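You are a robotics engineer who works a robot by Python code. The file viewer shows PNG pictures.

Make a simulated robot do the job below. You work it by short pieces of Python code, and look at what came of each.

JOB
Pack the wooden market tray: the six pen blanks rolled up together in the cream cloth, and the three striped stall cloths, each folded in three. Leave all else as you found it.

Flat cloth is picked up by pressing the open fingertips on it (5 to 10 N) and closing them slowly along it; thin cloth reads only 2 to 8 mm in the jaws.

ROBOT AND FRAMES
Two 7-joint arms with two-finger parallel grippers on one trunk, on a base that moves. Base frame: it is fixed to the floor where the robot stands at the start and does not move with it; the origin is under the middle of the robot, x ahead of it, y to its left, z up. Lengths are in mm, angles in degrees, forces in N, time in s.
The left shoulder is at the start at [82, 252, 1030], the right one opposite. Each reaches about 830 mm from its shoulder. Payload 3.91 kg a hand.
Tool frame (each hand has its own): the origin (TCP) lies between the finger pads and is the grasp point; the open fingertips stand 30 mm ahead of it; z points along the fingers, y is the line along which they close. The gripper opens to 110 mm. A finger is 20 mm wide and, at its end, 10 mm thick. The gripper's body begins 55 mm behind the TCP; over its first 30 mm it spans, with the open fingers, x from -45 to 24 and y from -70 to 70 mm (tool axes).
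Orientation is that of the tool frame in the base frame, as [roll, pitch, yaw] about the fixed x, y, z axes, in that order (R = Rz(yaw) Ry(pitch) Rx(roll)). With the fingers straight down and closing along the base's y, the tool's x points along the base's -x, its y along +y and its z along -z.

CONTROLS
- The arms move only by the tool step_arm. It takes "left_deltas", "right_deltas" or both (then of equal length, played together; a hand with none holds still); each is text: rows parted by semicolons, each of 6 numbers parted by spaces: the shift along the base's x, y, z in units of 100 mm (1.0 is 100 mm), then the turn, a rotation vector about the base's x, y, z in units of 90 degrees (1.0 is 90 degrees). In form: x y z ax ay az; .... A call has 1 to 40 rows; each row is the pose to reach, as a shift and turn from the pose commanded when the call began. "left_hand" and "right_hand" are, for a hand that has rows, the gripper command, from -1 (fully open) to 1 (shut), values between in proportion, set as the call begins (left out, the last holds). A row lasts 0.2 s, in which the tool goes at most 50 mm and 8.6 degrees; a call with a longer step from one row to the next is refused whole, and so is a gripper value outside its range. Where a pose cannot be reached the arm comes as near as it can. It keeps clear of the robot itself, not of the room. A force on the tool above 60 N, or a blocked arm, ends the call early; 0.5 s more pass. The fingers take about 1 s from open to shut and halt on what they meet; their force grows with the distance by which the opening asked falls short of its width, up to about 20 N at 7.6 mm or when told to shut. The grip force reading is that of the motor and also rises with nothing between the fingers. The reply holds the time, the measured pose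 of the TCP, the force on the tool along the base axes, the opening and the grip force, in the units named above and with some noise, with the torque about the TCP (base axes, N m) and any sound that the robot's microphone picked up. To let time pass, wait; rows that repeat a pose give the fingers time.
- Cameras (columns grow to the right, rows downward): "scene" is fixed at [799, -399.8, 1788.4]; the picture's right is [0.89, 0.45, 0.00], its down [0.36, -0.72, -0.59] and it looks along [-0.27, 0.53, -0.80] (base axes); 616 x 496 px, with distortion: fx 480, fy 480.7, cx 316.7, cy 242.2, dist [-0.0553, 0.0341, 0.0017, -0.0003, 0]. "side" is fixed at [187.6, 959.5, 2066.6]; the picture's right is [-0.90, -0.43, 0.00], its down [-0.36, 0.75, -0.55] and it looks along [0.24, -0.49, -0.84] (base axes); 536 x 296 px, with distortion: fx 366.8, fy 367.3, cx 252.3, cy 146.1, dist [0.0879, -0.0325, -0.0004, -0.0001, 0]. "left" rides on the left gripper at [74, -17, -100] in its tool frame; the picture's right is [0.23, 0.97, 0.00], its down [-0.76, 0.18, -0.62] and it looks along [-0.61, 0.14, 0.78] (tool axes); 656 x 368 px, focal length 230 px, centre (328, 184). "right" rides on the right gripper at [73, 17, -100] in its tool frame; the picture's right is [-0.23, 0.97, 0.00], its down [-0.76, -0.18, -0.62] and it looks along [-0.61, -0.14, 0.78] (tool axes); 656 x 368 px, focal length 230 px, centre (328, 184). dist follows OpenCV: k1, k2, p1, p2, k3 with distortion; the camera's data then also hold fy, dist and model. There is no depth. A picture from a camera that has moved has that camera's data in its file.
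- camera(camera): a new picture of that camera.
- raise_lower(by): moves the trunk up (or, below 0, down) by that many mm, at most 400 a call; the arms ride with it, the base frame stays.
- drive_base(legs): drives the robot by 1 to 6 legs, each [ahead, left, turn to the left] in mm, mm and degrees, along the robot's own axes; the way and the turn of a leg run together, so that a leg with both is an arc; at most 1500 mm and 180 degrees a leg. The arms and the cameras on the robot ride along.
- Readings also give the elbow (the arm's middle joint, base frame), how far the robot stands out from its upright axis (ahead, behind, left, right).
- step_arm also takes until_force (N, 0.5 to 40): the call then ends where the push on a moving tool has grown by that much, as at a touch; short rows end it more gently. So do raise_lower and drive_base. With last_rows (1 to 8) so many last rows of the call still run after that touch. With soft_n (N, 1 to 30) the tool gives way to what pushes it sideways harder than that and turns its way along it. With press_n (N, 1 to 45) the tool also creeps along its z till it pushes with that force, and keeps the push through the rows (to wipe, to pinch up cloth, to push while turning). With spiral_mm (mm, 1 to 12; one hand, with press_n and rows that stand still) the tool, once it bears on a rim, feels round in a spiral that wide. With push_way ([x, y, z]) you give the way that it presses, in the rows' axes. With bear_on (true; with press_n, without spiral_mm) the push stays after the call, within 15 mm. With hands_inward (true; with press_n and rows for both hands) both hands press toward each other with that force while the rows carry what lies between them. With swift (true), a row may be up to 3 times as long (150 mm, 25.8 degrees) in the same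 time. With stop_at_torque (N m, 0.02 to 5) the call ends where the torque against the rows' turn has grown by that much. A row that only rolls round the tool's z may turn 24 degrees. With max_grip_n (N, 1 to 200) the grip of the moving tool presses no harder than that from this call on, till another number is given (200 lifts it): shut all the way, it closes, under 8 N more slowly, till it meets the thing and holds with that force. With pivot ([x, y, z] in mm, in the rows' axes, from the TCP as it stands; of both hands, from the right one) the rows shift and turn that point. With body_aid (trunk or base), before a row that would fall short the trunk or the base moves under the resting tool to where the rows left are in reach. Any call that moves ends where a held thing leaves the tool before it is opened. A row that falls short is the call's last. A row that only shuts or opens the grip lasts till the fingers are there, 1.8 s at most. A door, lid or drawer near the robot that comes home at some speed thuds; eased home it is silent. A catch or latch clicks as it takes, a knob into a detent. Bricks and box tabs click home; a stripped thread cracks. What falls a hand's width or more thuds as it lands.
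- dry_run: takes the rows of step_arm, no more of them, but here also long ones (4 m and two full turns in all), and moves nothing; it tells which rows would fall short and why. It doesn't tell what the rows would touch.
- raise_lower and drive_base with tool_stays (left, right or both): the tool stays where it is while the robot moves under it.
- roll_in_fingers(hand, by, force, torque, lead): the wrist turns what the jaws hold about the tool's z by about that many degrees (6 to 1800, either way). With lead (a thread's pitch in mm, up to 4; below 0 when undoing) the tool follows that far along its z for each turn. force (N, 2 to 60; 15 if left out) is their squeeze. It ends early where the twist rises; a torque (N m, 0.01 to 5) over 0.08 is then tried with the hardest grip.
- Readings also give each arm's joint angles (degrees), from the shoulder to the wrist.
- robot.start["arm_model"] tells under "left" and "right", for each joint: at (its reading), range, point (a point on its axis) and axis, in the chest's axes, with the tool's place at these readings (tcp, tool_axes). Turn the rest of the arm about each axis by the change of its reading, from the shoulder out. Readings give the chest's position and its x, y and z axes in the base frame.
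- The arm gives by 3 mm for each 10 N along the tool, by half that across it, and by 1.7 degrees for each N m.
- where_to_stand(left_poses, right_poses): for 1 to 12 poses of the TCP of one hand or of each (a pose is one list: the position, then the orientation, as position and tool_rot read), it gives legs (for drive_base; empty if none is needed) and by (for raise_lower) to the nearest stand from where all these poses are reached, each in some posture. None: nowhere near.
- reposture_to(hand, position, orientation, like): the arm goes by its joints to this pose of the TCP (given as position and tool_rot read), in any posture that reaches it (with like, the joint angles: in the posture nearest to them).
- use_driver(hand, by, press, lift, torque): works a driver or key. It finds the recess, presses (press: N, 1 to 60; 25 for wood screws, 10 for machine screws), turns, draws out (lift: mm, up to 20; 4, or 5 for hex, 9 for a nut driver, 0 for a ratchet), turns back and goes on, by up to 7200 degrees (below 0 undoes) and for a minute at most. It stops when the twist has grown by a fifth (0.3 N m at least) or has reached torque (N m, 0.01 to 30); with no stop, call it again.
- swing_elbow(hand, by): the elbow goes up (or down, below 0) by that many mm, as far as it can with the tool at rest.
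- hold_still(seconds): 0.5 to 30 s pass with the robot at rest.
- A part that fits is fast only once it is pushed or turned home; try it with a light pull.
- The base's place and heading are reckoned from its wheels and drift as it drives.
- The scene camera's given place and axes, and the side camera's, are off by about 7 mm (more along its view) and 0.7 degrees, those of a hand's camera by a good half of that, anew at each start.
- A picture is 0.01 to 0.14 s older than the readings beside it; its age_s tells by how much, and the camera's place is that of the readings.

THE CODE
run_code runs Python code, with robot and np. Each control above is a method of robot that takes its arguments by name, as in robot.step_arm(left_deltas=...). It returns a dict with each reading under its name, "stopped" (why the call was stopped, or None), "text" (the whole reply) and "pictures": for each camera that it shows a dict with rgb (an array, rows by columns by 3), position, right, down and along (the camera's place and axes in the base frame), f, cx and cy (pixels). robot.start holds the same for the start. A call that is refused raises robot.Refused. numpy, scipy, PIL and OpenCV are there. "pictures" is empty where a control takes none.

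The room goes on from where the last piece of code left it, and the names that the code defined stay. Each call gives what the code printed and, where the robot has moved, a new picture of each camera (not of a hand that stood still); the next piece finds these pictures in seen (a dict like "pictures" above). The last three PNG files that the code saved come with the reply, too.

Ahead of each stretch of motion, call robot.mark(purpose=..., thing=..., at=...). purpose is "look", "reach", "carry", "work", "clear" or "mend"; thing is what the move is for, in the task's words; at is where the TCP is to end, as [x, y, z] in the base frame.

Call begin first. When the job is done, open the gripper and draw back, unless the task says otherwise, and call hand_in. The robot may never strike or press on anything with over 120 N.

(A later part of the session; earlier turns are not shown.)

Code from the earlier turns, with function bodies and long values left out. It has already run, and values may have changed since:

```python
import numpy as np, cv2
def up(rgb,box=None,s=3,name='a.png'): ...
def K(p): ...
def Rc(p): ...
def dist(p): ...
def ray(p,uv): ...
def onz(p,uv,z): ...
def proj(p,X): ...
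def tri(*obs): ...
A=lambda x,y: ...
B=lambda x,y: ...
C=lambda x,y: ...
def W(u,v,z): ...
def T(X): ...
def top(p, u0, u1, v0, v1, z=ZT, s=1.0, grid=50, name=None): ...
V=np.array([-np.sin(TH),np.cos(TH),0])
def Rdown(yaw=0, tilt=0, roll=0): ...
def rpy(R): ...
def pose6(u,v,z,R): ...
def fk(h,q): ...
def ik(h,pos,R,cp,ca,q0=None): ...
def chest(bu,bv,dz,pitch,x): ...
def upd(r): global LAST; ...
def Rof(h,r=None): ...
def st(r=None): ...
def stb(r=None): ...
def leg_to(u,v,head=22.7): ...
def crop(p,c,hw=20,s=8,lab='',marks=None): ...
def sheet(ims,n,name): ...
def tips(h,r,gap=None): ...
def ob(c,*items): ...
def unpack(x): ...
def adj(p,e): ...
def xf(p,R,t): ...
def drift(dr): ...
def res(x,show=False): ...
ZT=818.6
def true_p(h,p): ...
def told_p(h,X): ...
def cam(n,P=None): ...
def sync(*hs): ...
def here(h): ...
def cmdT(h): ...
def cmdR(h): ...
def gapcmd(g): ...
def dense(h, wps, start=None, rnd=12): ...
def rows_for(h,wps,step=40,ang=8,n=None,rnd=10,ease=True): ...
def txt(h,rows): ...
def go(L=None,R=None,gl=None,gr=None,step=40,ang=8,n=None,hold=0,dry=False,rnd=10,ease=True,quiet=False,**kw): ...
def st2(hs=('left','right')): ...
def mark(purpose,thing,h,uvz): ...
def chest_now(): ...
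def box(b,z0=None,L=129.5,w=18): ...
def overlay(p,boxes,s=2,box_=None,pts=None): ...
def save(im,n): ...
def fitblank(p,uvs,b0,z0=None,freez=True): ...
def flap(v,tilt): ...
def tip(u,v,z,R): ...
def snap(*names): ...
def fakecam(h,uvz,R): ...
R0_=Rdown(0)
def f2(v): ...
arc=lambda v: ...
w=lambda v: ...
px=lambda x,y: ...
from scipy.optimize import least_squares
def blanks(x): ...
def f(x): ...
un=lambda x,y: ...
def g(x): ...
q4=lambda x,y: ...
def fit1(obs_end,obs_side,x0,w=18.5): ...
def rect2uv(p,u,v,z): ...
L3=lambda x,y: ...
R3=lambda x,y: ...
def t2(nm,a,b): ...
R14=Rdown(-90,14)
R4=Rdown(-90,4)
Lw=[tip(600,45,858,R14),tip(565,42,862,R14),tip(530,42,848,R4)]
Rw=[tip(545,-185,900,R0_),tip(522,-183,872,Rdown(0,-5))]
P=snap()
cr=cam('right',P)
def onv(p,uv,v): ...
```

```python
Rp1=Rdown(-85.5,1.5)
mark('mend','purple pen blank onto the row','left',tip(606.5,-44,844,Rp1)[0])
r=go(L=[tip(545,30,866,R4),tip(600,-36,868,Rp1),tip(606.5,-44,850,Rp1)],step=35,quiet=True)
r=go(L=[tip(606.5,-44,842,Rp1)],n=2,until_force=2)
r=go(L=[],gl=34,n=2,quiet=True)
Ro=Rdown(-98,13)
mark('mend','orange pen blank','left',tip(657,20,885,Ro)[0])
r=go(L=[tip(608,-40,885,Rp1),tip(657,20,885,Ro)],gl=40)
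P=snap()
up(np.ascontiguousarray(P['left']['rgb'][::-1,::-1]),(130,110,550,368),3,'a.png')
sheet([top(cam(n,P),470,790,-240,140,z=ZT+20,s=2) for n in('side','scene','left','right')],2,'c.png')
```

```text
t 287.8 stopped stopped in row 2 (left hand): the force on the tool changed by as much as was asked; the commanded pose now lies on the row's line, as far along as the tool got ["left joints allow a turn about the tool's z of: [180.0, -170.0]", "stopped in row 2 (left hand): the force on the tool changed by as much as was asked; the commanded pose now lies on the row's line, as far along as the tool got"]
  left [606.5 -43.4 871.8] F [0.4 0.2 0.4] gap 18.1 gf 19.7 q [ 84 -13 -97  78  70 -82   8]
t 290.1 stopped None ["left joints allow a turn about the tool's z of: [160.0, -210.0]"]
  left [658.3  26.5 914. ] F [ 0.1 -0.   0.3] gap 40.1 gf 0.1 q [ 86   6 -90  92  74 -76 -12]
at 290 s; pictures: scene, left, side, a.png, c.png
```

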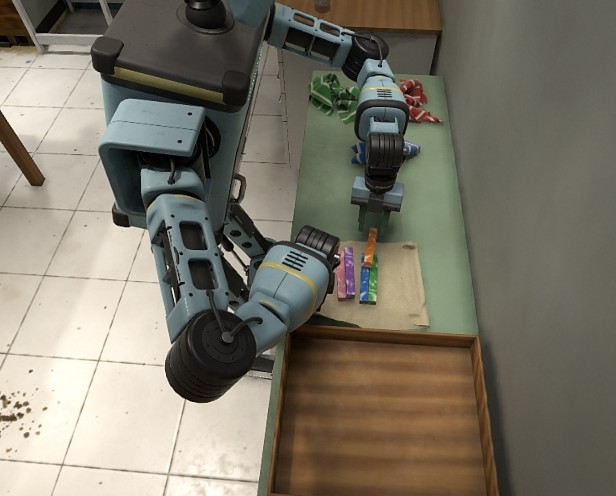

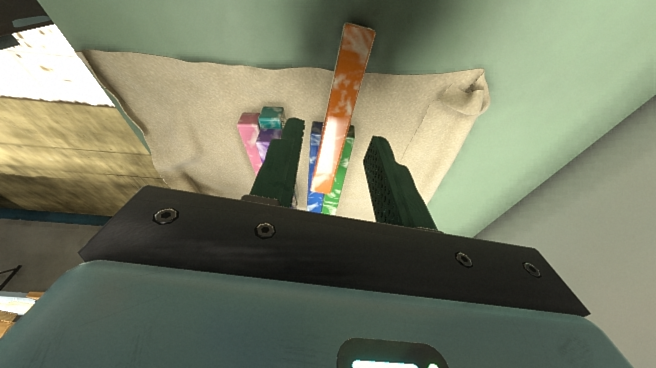

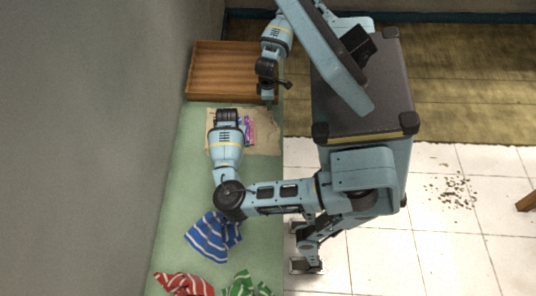

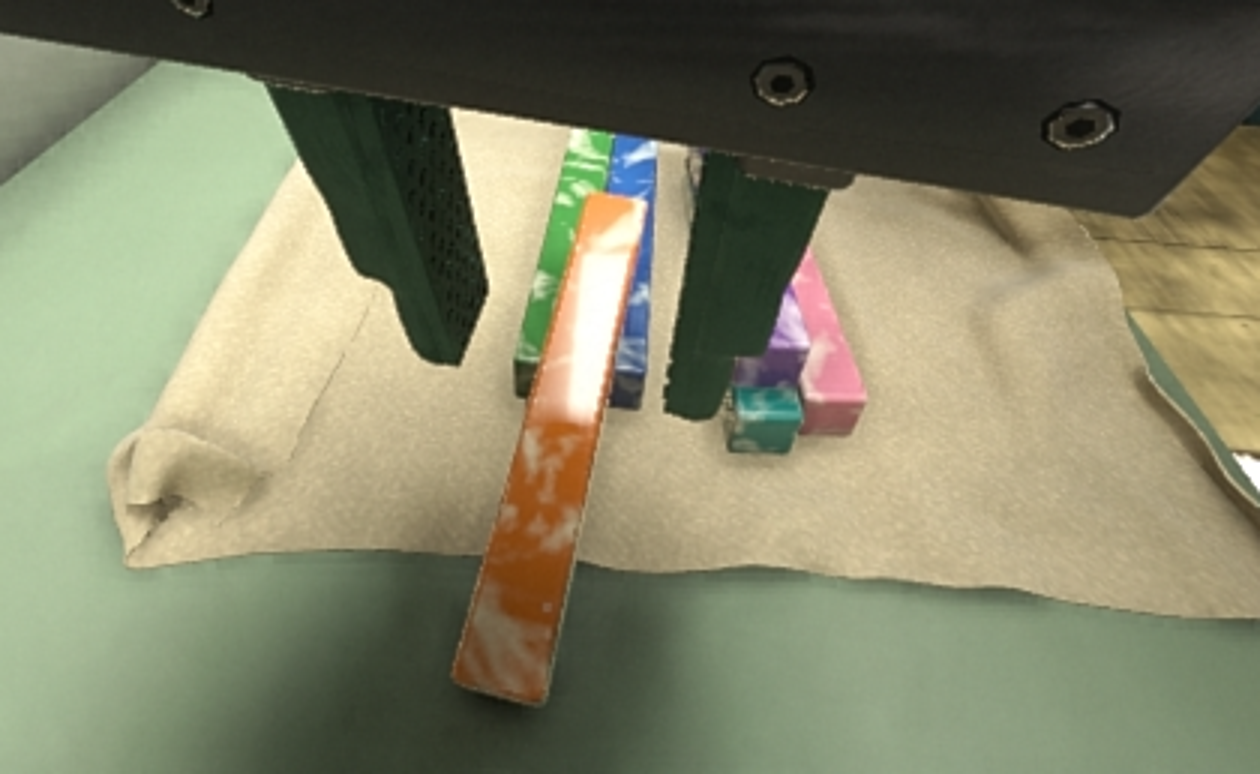

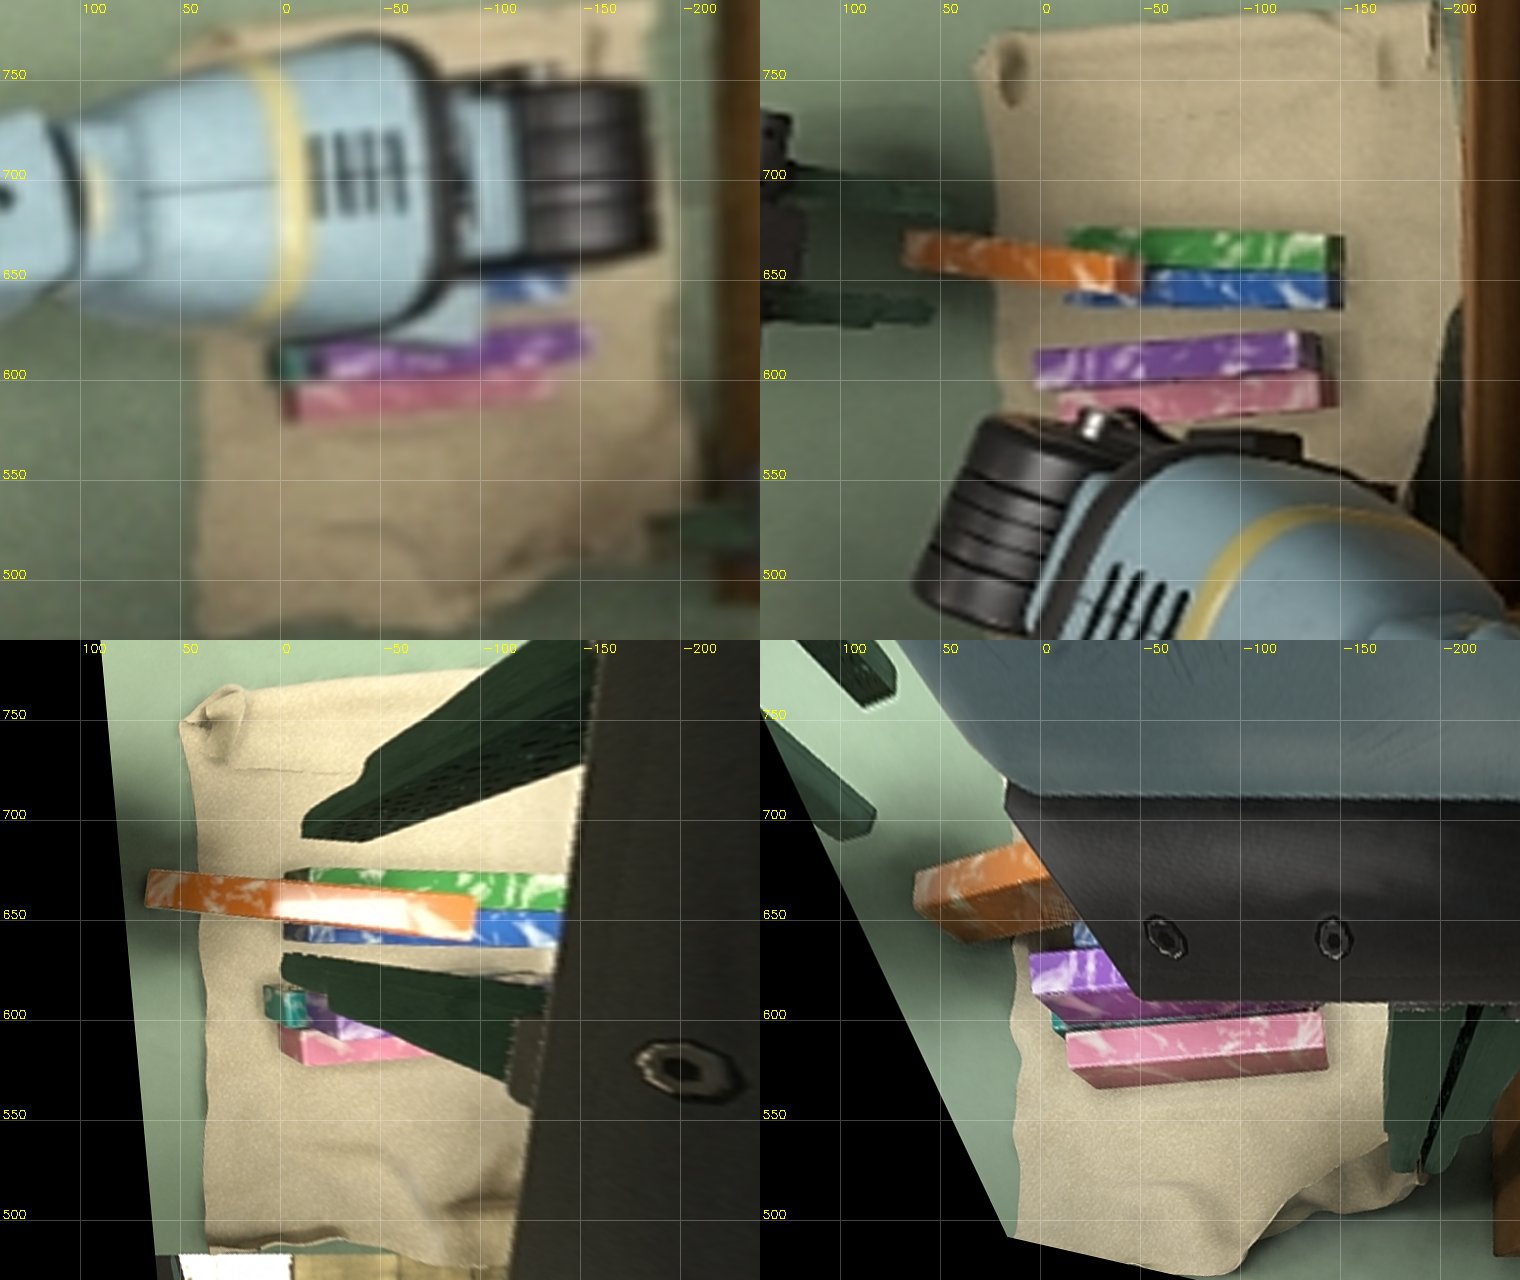

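```python
cl=cam('left',P)
q3=lambda x,y:(656-(130+x/3),368-(110+y/3))
def f(x):
    o,ax,sd,n=blanks(x[:4]);w=18.5
    pts=[o+w/2*sd+w*n,o-w/2*sd+w*n,o+w/2*sd+w*n+ax*129.5,o-w/2*sd+w*n+ax*129.5]
    return (proj(cl,np.array([W(*p) for p in pts]))-np.array([q3(*q) for q in [(452,680),(547,702),(586,194),(647,200)]])).ravel()
s=least_squares(f,[665,62,-7,14]);print(s.x.round(1),np.abs(s.fun).max())
o,ax,sd,n=blanks(s.x);print('grip pt',(o+ax*50+n*4).round(1))
for nm,q in dict(greenLf=(514,360),blueLn=(645,374),blueR=(656,142),seamR=(613,136),greenRf=(572,130),pinkLn=(866,402),tealLn=(803,422),tealLf=(735,420)).items(): print(nm,T(onz(cl,q3(*q),ZT+20)).round(1))
for q in ((128,566),(400,549),(780,567),(1100,607)): print('edge',T(onz(cl,q3(*q),ZT+2)).round(1))
print('corner',T(onz(cl,(78,52),ZT+3)).round(1))
```

```text
[665.8  61.2  -6.5  13.1] 0.6378962632942375
grip pt [660.4  13.7 833.8]
greenLf [677.  -15.  838.6]
blueLn [639.6 -14.4 838.6]
blueR [ 637.5 -138.5  838.6]
seamR [ 655.9 -140.4  838.6]
greenRf [ 673.6 -142.5  838.6]
pinkLn [578.3 -11.8 838.6]
tealLn [597.   -3.1 838.6]
tealLf [615.3  -1.7 838.6]
edge [760.5  43.2 820.6]
edge [697.8  32.7 820.6]
edge [603.3  27.6 820.6]
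edge [525.9  29.4 820.6]
corner [466.6  26.6 821.6]
at 290 s; pictures: none, as the robot has not moved
```

```python
Ro=Rdown(-96.5,13);Ro2=Rdown(-91,0.5)
mark('mend','orange pen blank','left',tip(660.4,14,834,Ro)[0])
r=go(L=[tip(660.4,14,834.5,Ro)],step=25,quiet=True)
r=go(L=[],gl=0,n=3,max_grip_n=20)
assert 15<r['left_finger_gap']<22
mark('mend','orange pen blank onto the row','left',tip(648,-64,843,Ro2)[0])
r=go(L=[tip(659,8,856,Rdown(-95,7)),tip(650,-55,858,Ro2),tip(648,-64,849,Ro2)],step=25,quiet=True)
r=go(L=[tip(648,-64,841,Ro2)],n=2,until_force=2)
r=go(L=[],gl=26,n=2,quiet=True)
Rq=Rdown(-89,12)
r=go(L=[tip(648,-63,880,Ro2),tip(628,-66,885,Rq)],step=25,quiet=True)
P=snap()
up(np.ascontiguousarray(P['left']['rgb'][::-1,::-1]),(130,110,550,368),3,'a.png')
sheet([top(cam(n,P),470,790,-240,140,z=ZT+20,s=2) for n in('scene','left')],2,'c.png')
```

```text
t 292.3 stopped None ["left joints allow a turn about the tool's z of: [160.0, -210.0]"]
  left [661.3  20.8 863.6] F [0.1 0.3 0.3] gap 18.1 gf 20.4 q [ 82   4 -94  86  70 -71 -13]
t 294.3 stopped None ["left hand out of reach, approached as far as the arm can: row 1 (row 1: the arm would meet the robot's body; short by 4.0 mm and 0.0 degrees)", "left joints allow a turn about the tool's z of: [10.0, -70.0]"]
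  left [648.4 -63.5 878.7] F [ 0.1  0.3 -0.4] gap 18.1 gf 20.0 q [ 85 -18 -95  64  72 -82  -7]
at 297 s; pictures: scene, left, side, a.png, c.png
```

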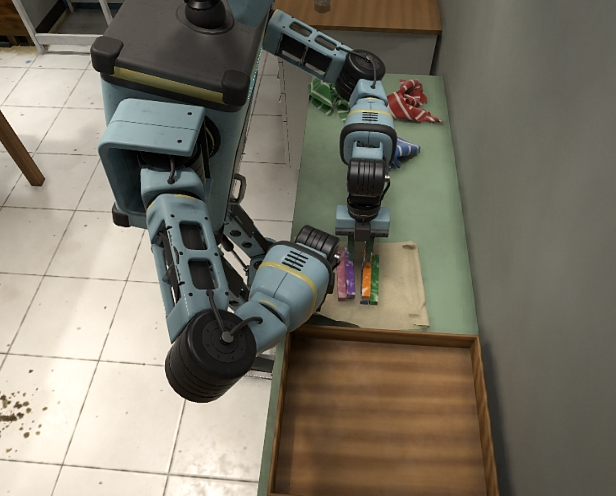

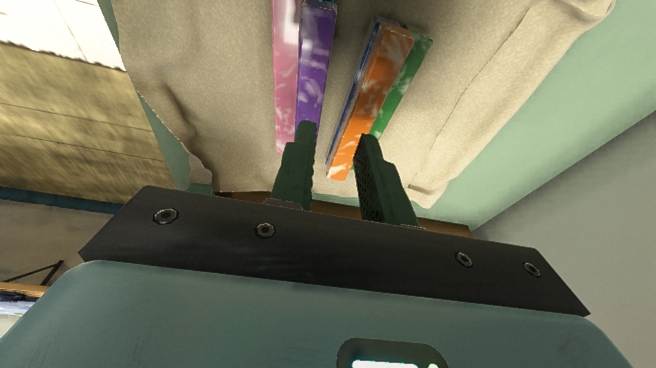

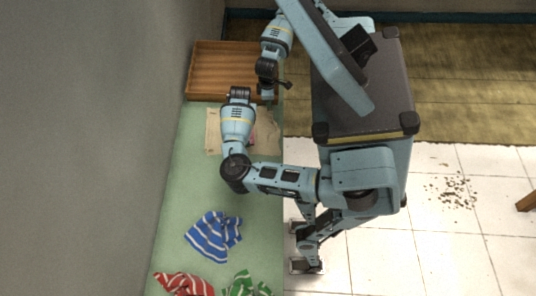

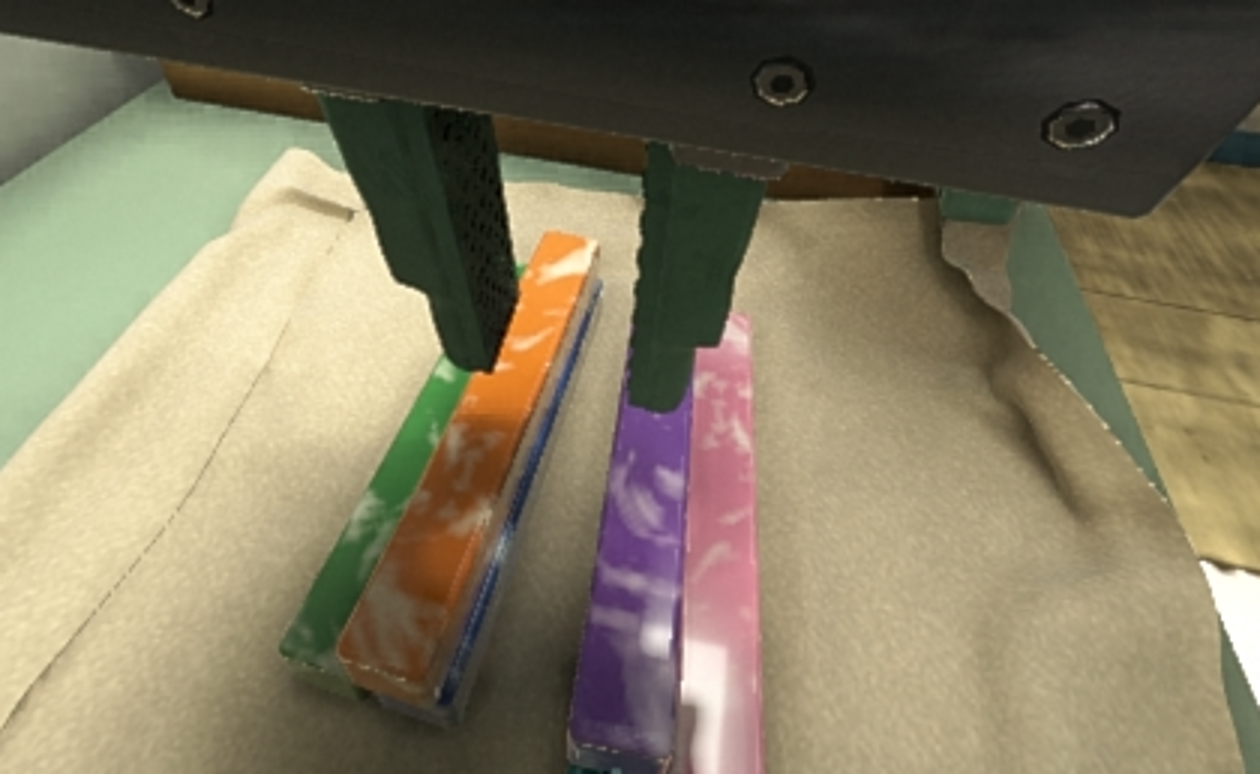

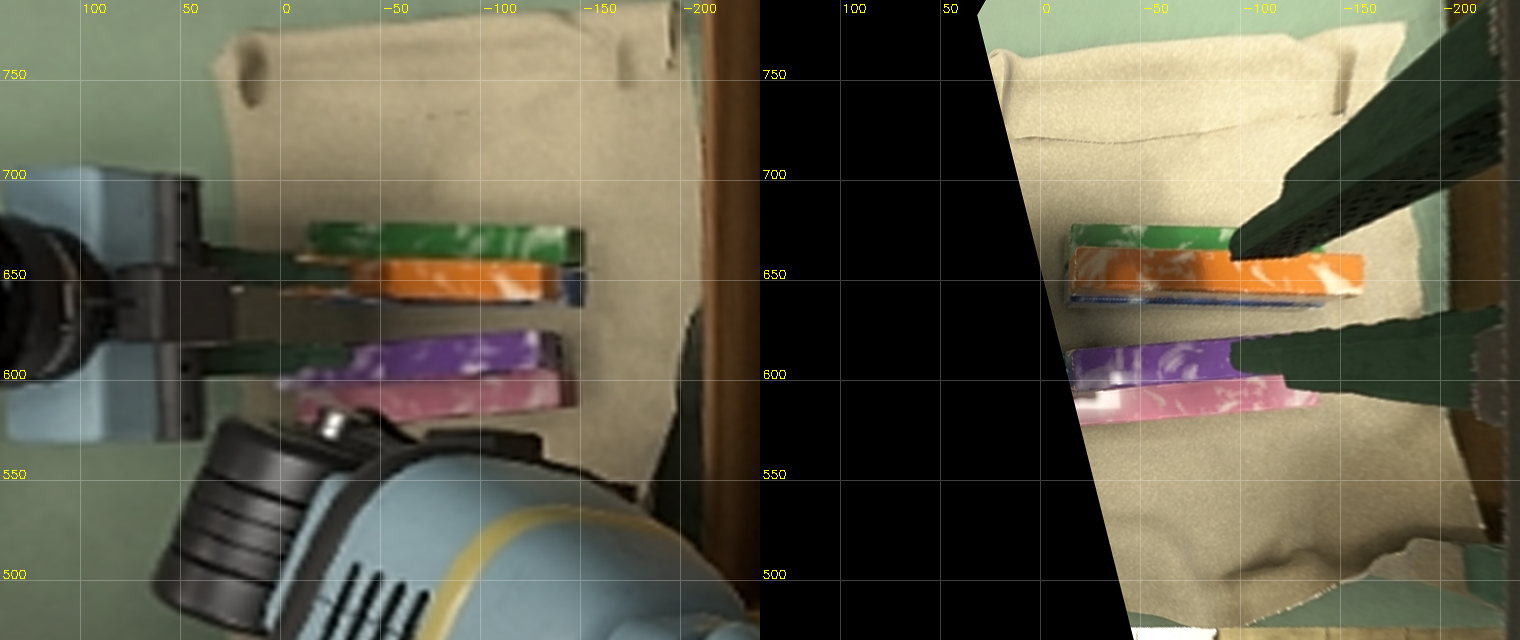

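```python
Rq=Rdown(-89,18)
Rw=[tip(508,-188,865,Rdown(0,-7,4))]
go(L=[tip(629,-66,880,Rq),tip(629,-68,826,Rq),tip(628,-82,828,Rq)],R=Rw,dry=True,step=15)
go(L=[tip(629,-66,880,Rq),tip(629,-68,826,Rq),tip(628,-82,828,Rq)],dry=True,step=15)
```

```text
dry 7 every row is in reach
dry 7 every row is in reach
at 297 s; pictures: scene, side
```

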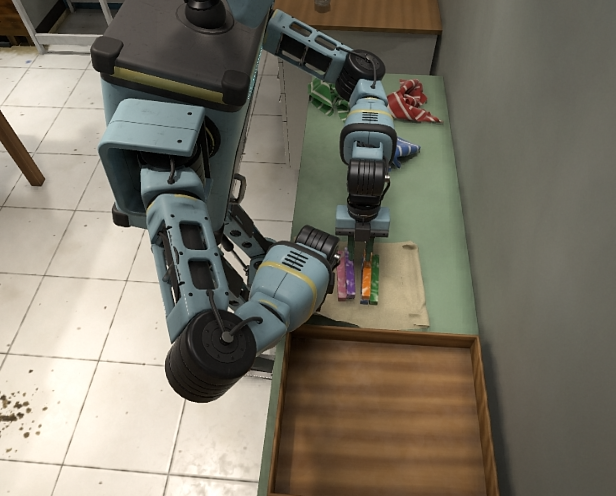

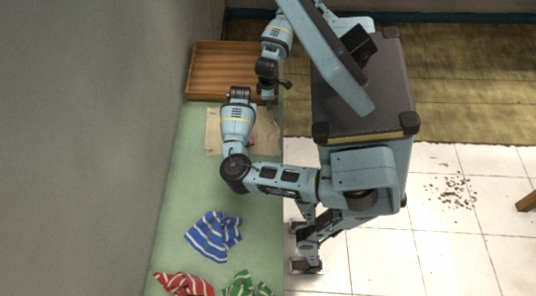

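```python
mark('mend','pen blanks, squared up on the cloth','left',tip(629,-68,826,Rq)[0])
r=go(L=[tip(629,-66,868,Rq)],gl=110,n=3,quiet=True)
r=go(L=[tip(629,-68,827,Rq)],n=3,quiet=True)
r=go(L=[],gl=0,n=4,max_grip_n=20)
assert 70<r['left_finger_gap']<80
r=go(L=[tip(629,-70,830,Rq),tip(628,-82,829.5,Rq),tip(628,-82,827,Rq)],n=4,rnd=2)
r=go(L=[],gl=92,n=2,quiet=True)
mark('mend','cream cloth, inner flap left corner','left',(520,10,925))
r=go(L=[tip(628,-75,885,Rq),((590,-10,935),Rdown(-50,5)),((525,12,925),Rdown(0,-5))],gl=92)
P=snap()
up(P['left']['rgb'],(0,0,460,280),3,'a.png')
sheet([top(cam(n,P),450,790,-240,140,z=ZT+2,s=2) for n in('scene','left','right','side')],2,'c.png')
```

```text
t 304.6 stopped None ["left joints allow a turn about the tool's z of: [170.0, -190.0]"]
  left [628.5 -58.5 854.9] F [0.2 0.  0. ] gap 74.5 gf 19.6 q [ 79  -6 -94  80  65 -66   0]
t 305.9 stopped None ["left joints allow a turn about the tool's z of: [170.0, -190.0]"]
  left [628.6 -73.3 854.8] F [ 0.4  0.3 -1.2] gap 74.5 gf 19.9 q [ 79  -8 -94  77  65 -66  -1]
t 310.3 stopped None ["left joints allow a turn about the tool's z of: [280.0, -70.0]"]
  left [525.   12.  924.2] F [ 0.2  0.3 -0.1] gap 91.6 gf 0.1 q [ 78  -4 -88 103  69 -98 106]
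at 310 s; pictures: scene, left, side, a.png, c.png
```

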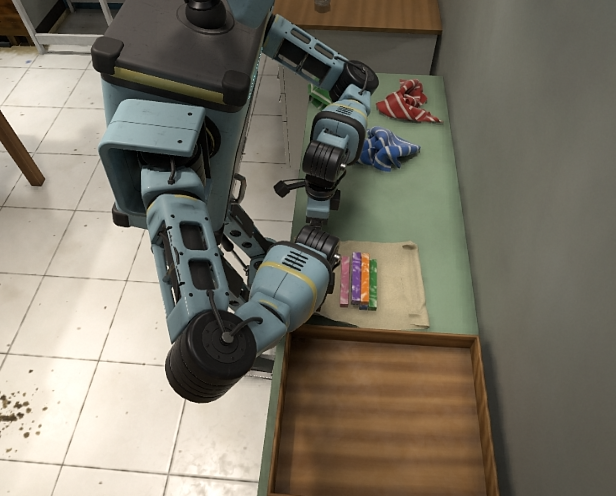

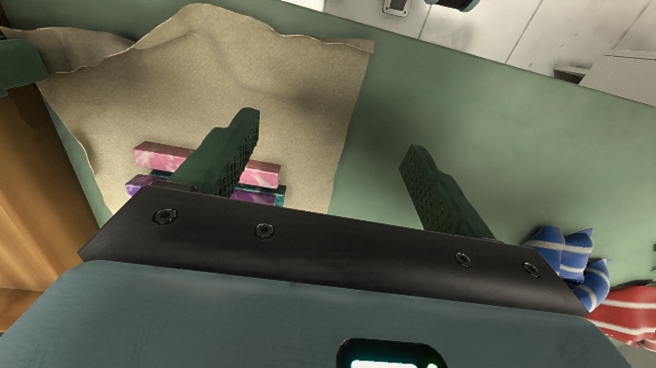

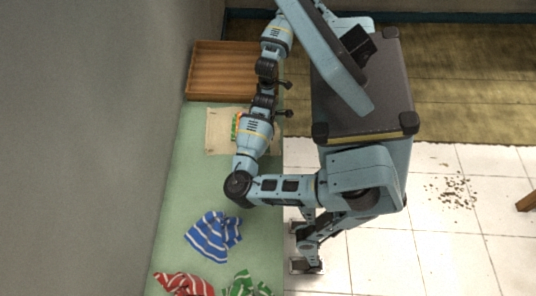

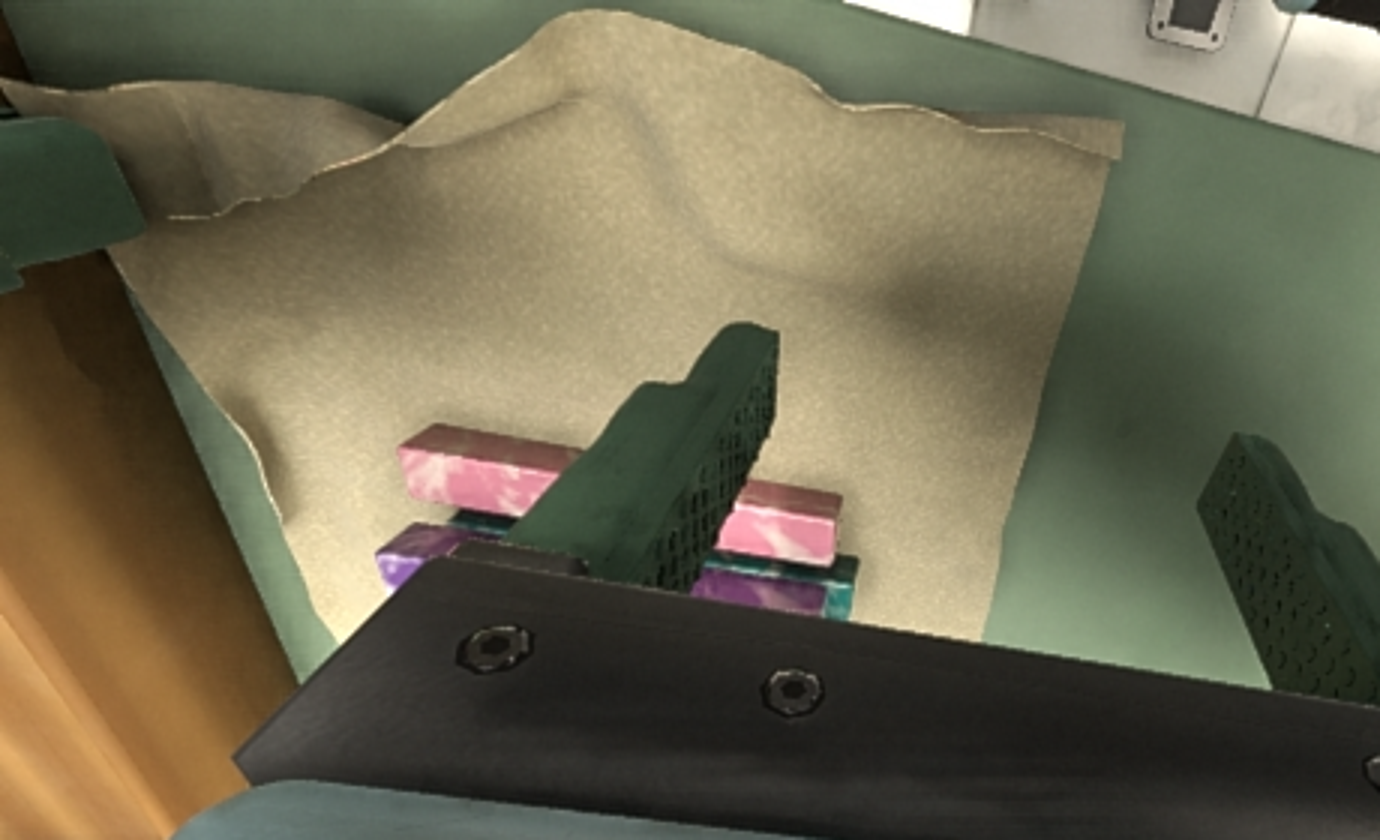

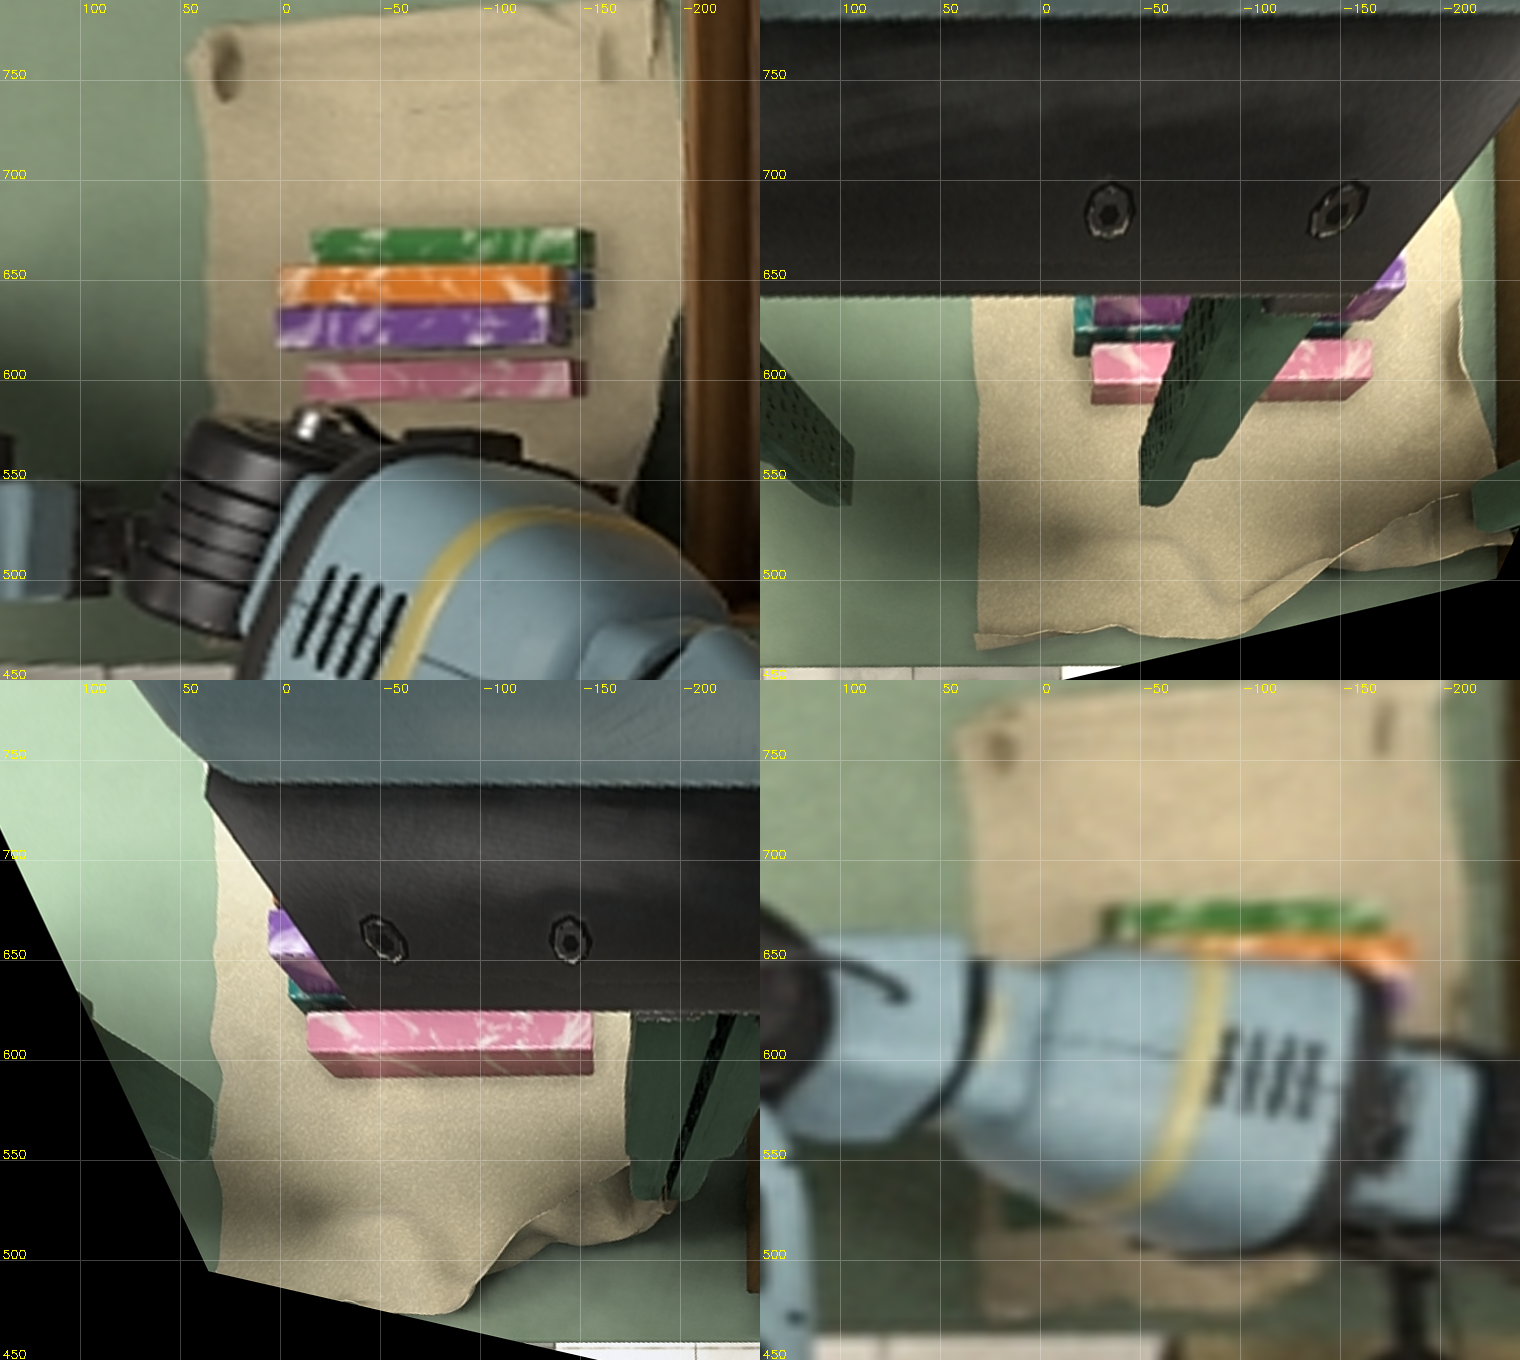

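```python
go(L=[tip(485,12,870,R0_),tip(481,12,828,R0_)],dry=True)
mark('work','cream cloth, inner flap left corner','left',tip(481,12,826,R0_)[0])
r=go(L=[tip(485,12,875,R0_)],gl=30,n=4,quiet=True)
r=go(L=[tip(481,12,826,R0_)],n=3,quiet=True)
r=go(L=[],n=3,press_n=6)
r=go(L=[],n=6,gl=0,press_n=6,max_grip_n=20)
P=snap('left','right')
sheet([cv2.resize(P[n]['rgb'][0:220,180:480],None,fx=2.5,fy=2.5,interpolation=cv2.INTER_CUBIC) for n in('right','left')],2,'a.png')
```

```text
dry 4 every row is in reach
t 313.7 stopped None ["left joints allow a turn about the tool's z of: [280.0, -80.0]"]
  left [480.6  12.1 850.2] F [1.  0.5 3.2] gap 29.4 gf 0.0 q [ 71  -5 -99 104  56 -94 112]
t 320.0 stopped None ["left joints allow a turn about the tool's z of: [270.0, -80.0]"]
  left [480.6  11.1 850.4] F [0.8 0.8 7.3] gap 2.5 gf 6.8 q [ 71  -5 -98 104  56 -94 111]
at 320 s; pictures: scene, left, side, a.png
```

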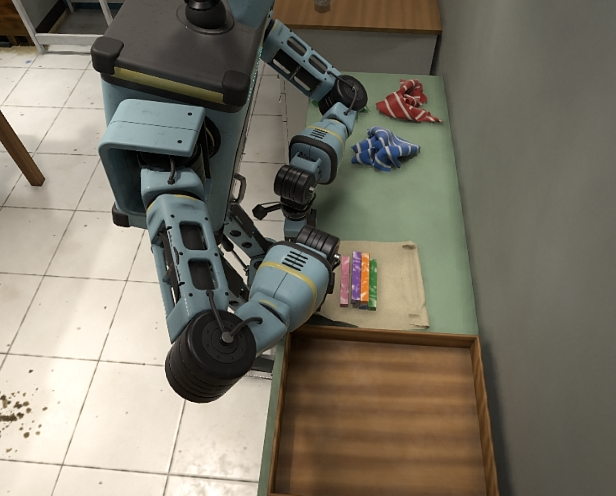

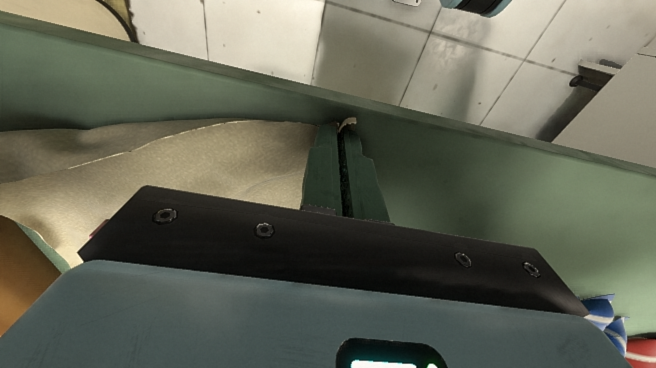

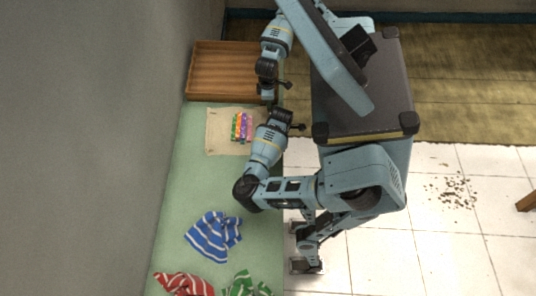

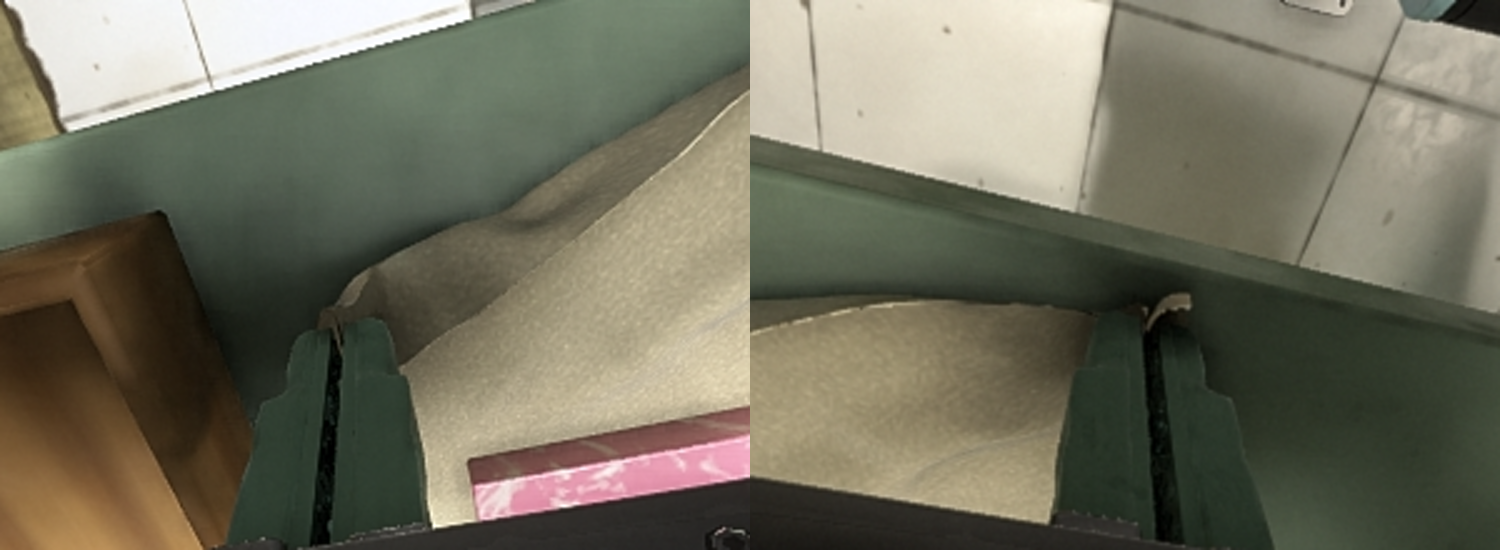

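```python
Rm=Rdown(0,-15)
Lw=[tip(500,9,868,R0_),tip(555,8,905,R0_),tip(610,7,908,Rdown(0,-6)),tip(652,6,882,Rm),tip(664,4,848,Rm)]
Rw=[tip(530,-182,890,Rdown(0,-3)),tip(570,-181,918,R0_),tip(620,-180,916,R0_),tip(662,-179,886,R0_),tip(674,-178,846,R0_)]
go(L=Lw,R=Rw,dry=True,step=22)
mark('work','cream cloth, inner flap over the pen blanks','left',tip(664,4,848,Rm)[0])
r=go(L=Lw,R=Rw,step=22)
P=snap()
up(P['left']['rgb'],(0,0,460,280),3,'a.png');up(P['right']['rgb'],(196,0,656,280),3,'b.png')
```

```text
dry 14 every row is in reach
t 323.2 stopped None ["left joints allow a turn about the tool's z of: [240.0, -100.0]", "right joints allow a turn about the tool's z of: [110.0, -230.0]"]
  left [671.7   5.2 873.8] F [ 0.  -0.2  0.2] gap 2.3 gf 6.2 q [ 78 -10 -82  61  75 -93  69]
  right [ 674.6 -178.7  873.6] F [0.1 0.2 0.3] gap 1.7 gf 11.2 q [  99   57 -113  111   76  -66   57]
at 323 s; pictures: scene, right, left, side, a.png, b.png
```

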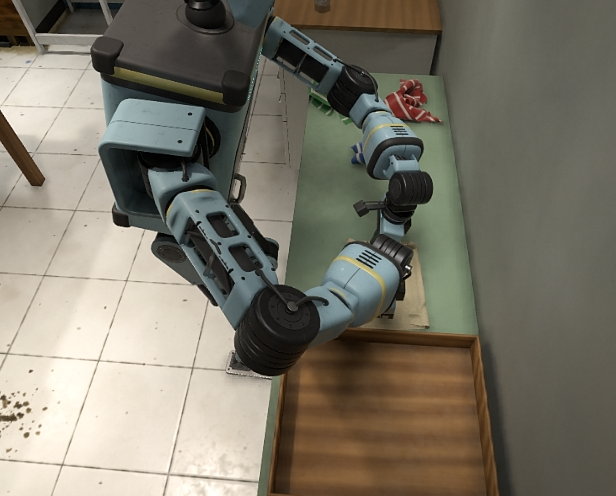

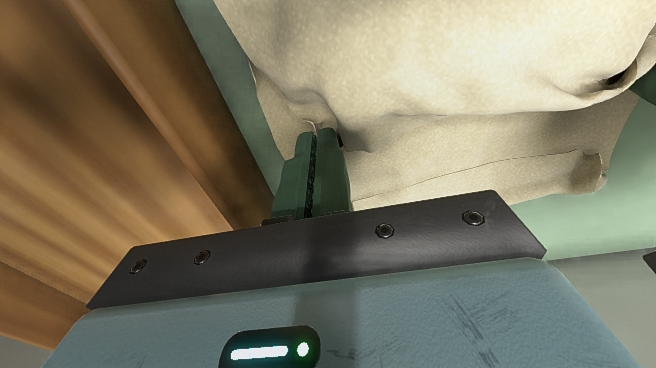

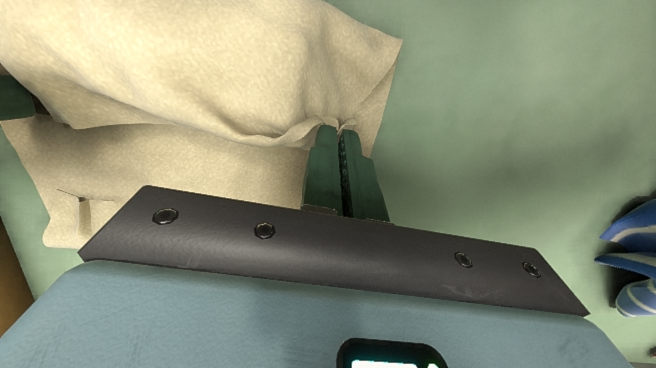

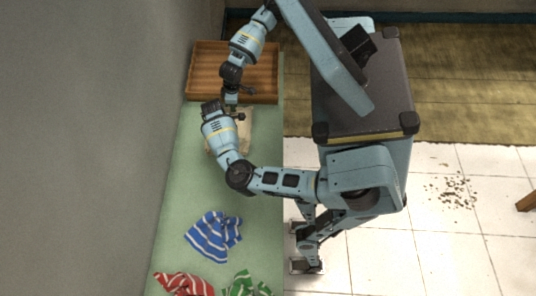

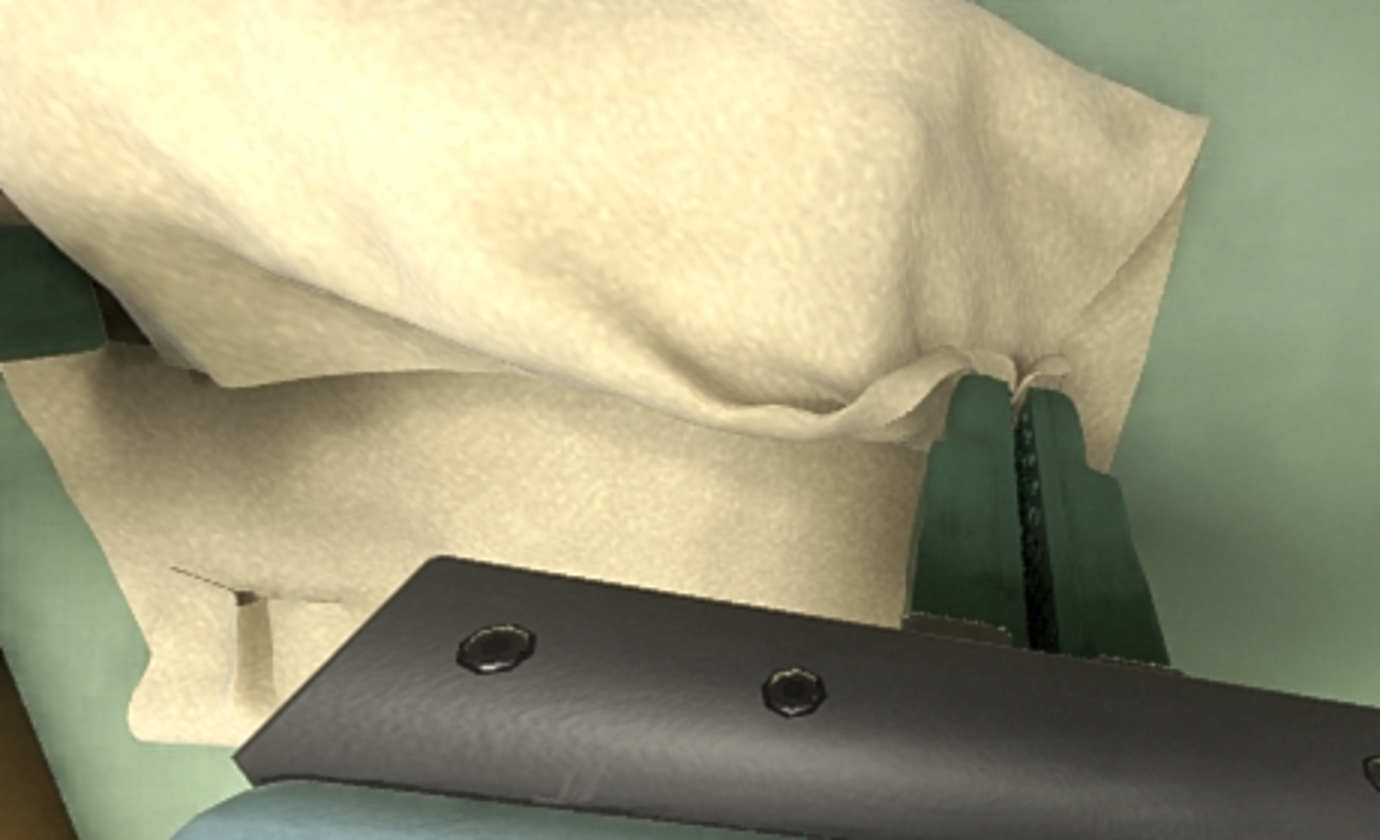

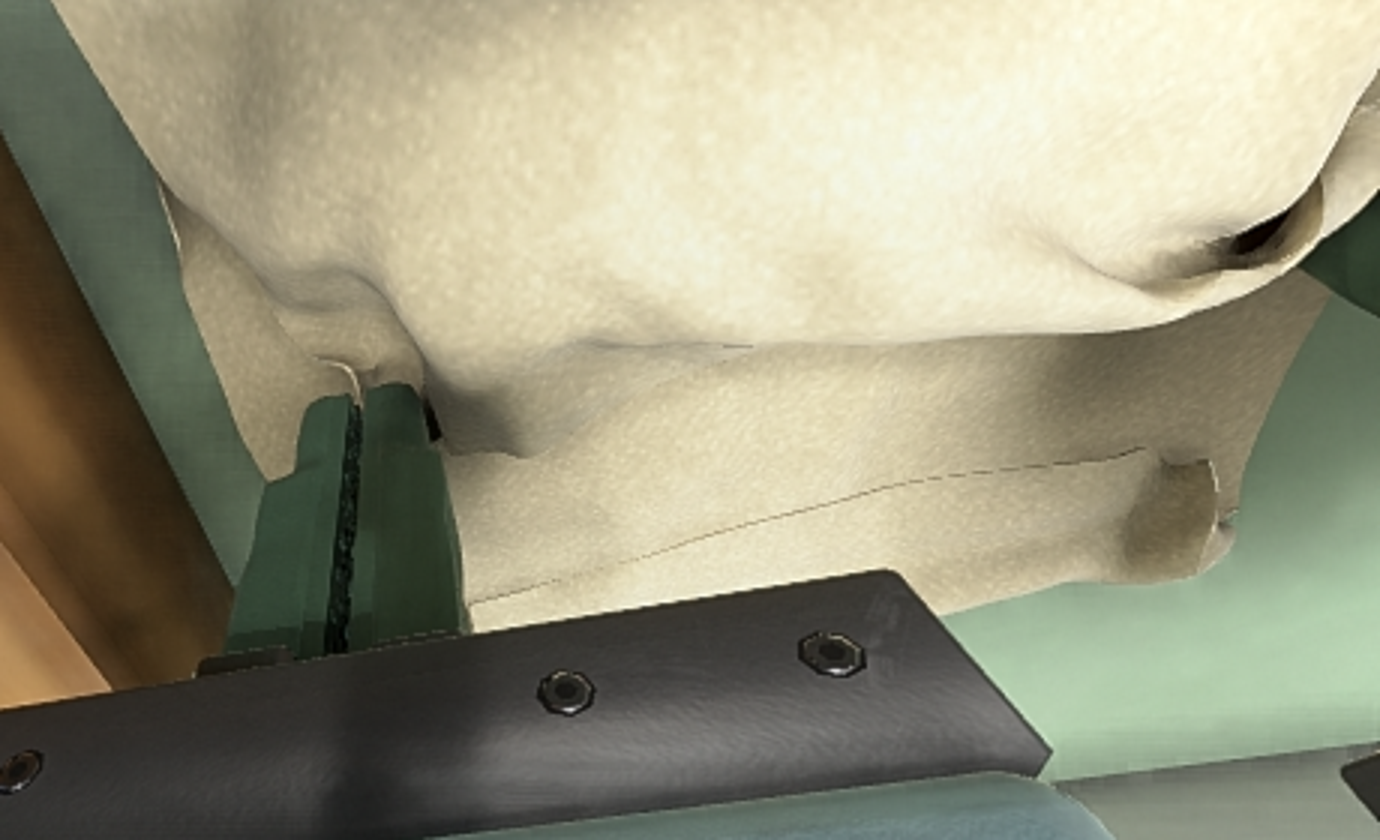

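```python
r=go(L=[tip(668,6,843,Rm)],R=[tip(676,-180,840,R0_)],gl=30,gr=30,n=2,quiet=True)
mark('reach','cream cloth, outer flap corners','left',tip(748,20,880,R0_)[0])
r=go(L=[tip(685,8,862,Rdown(0,-10)),tip(720,14,885,R0_),tip(745,18,885,R0_)],R=[tip(685,-180,866,R0_),tip(720,-178,885,R0_),tip(752,-174,885,R0_)],step=30)
P=snap()
up(P['left']['rgb'],(0,0,460,280),3,'a.png');up(P['right']['rgb'],(196,0,656,280),3,'b.png')
sheet([top(cam(n,P),540,820,-240,100,z=ZT+8,s=2) for n in('scene','side','left','right')],2,'c.png')
```

```text
t 325.6 stopped None ["left joints allow a turn about the tool's z of: [240.0, -110.0]", "right joints allow a turn about the tool's z of: [120.0, -220.0]"]
  left [745.4  18.9 912.3] F [0.1 0.2 0. ] gap 30.4 gf 0.1 q [ 86  -8 -83  62  68 -89  68]
  right [ 752.4 -173.8  912.6] F [0.2 0.4 0.2] gap 29.6 gf 0.0 q [ 102   50 -107   96   86  -71   48]
at 326 s; pictures: scene, right, left, side, a.png, b.png, c.png
```

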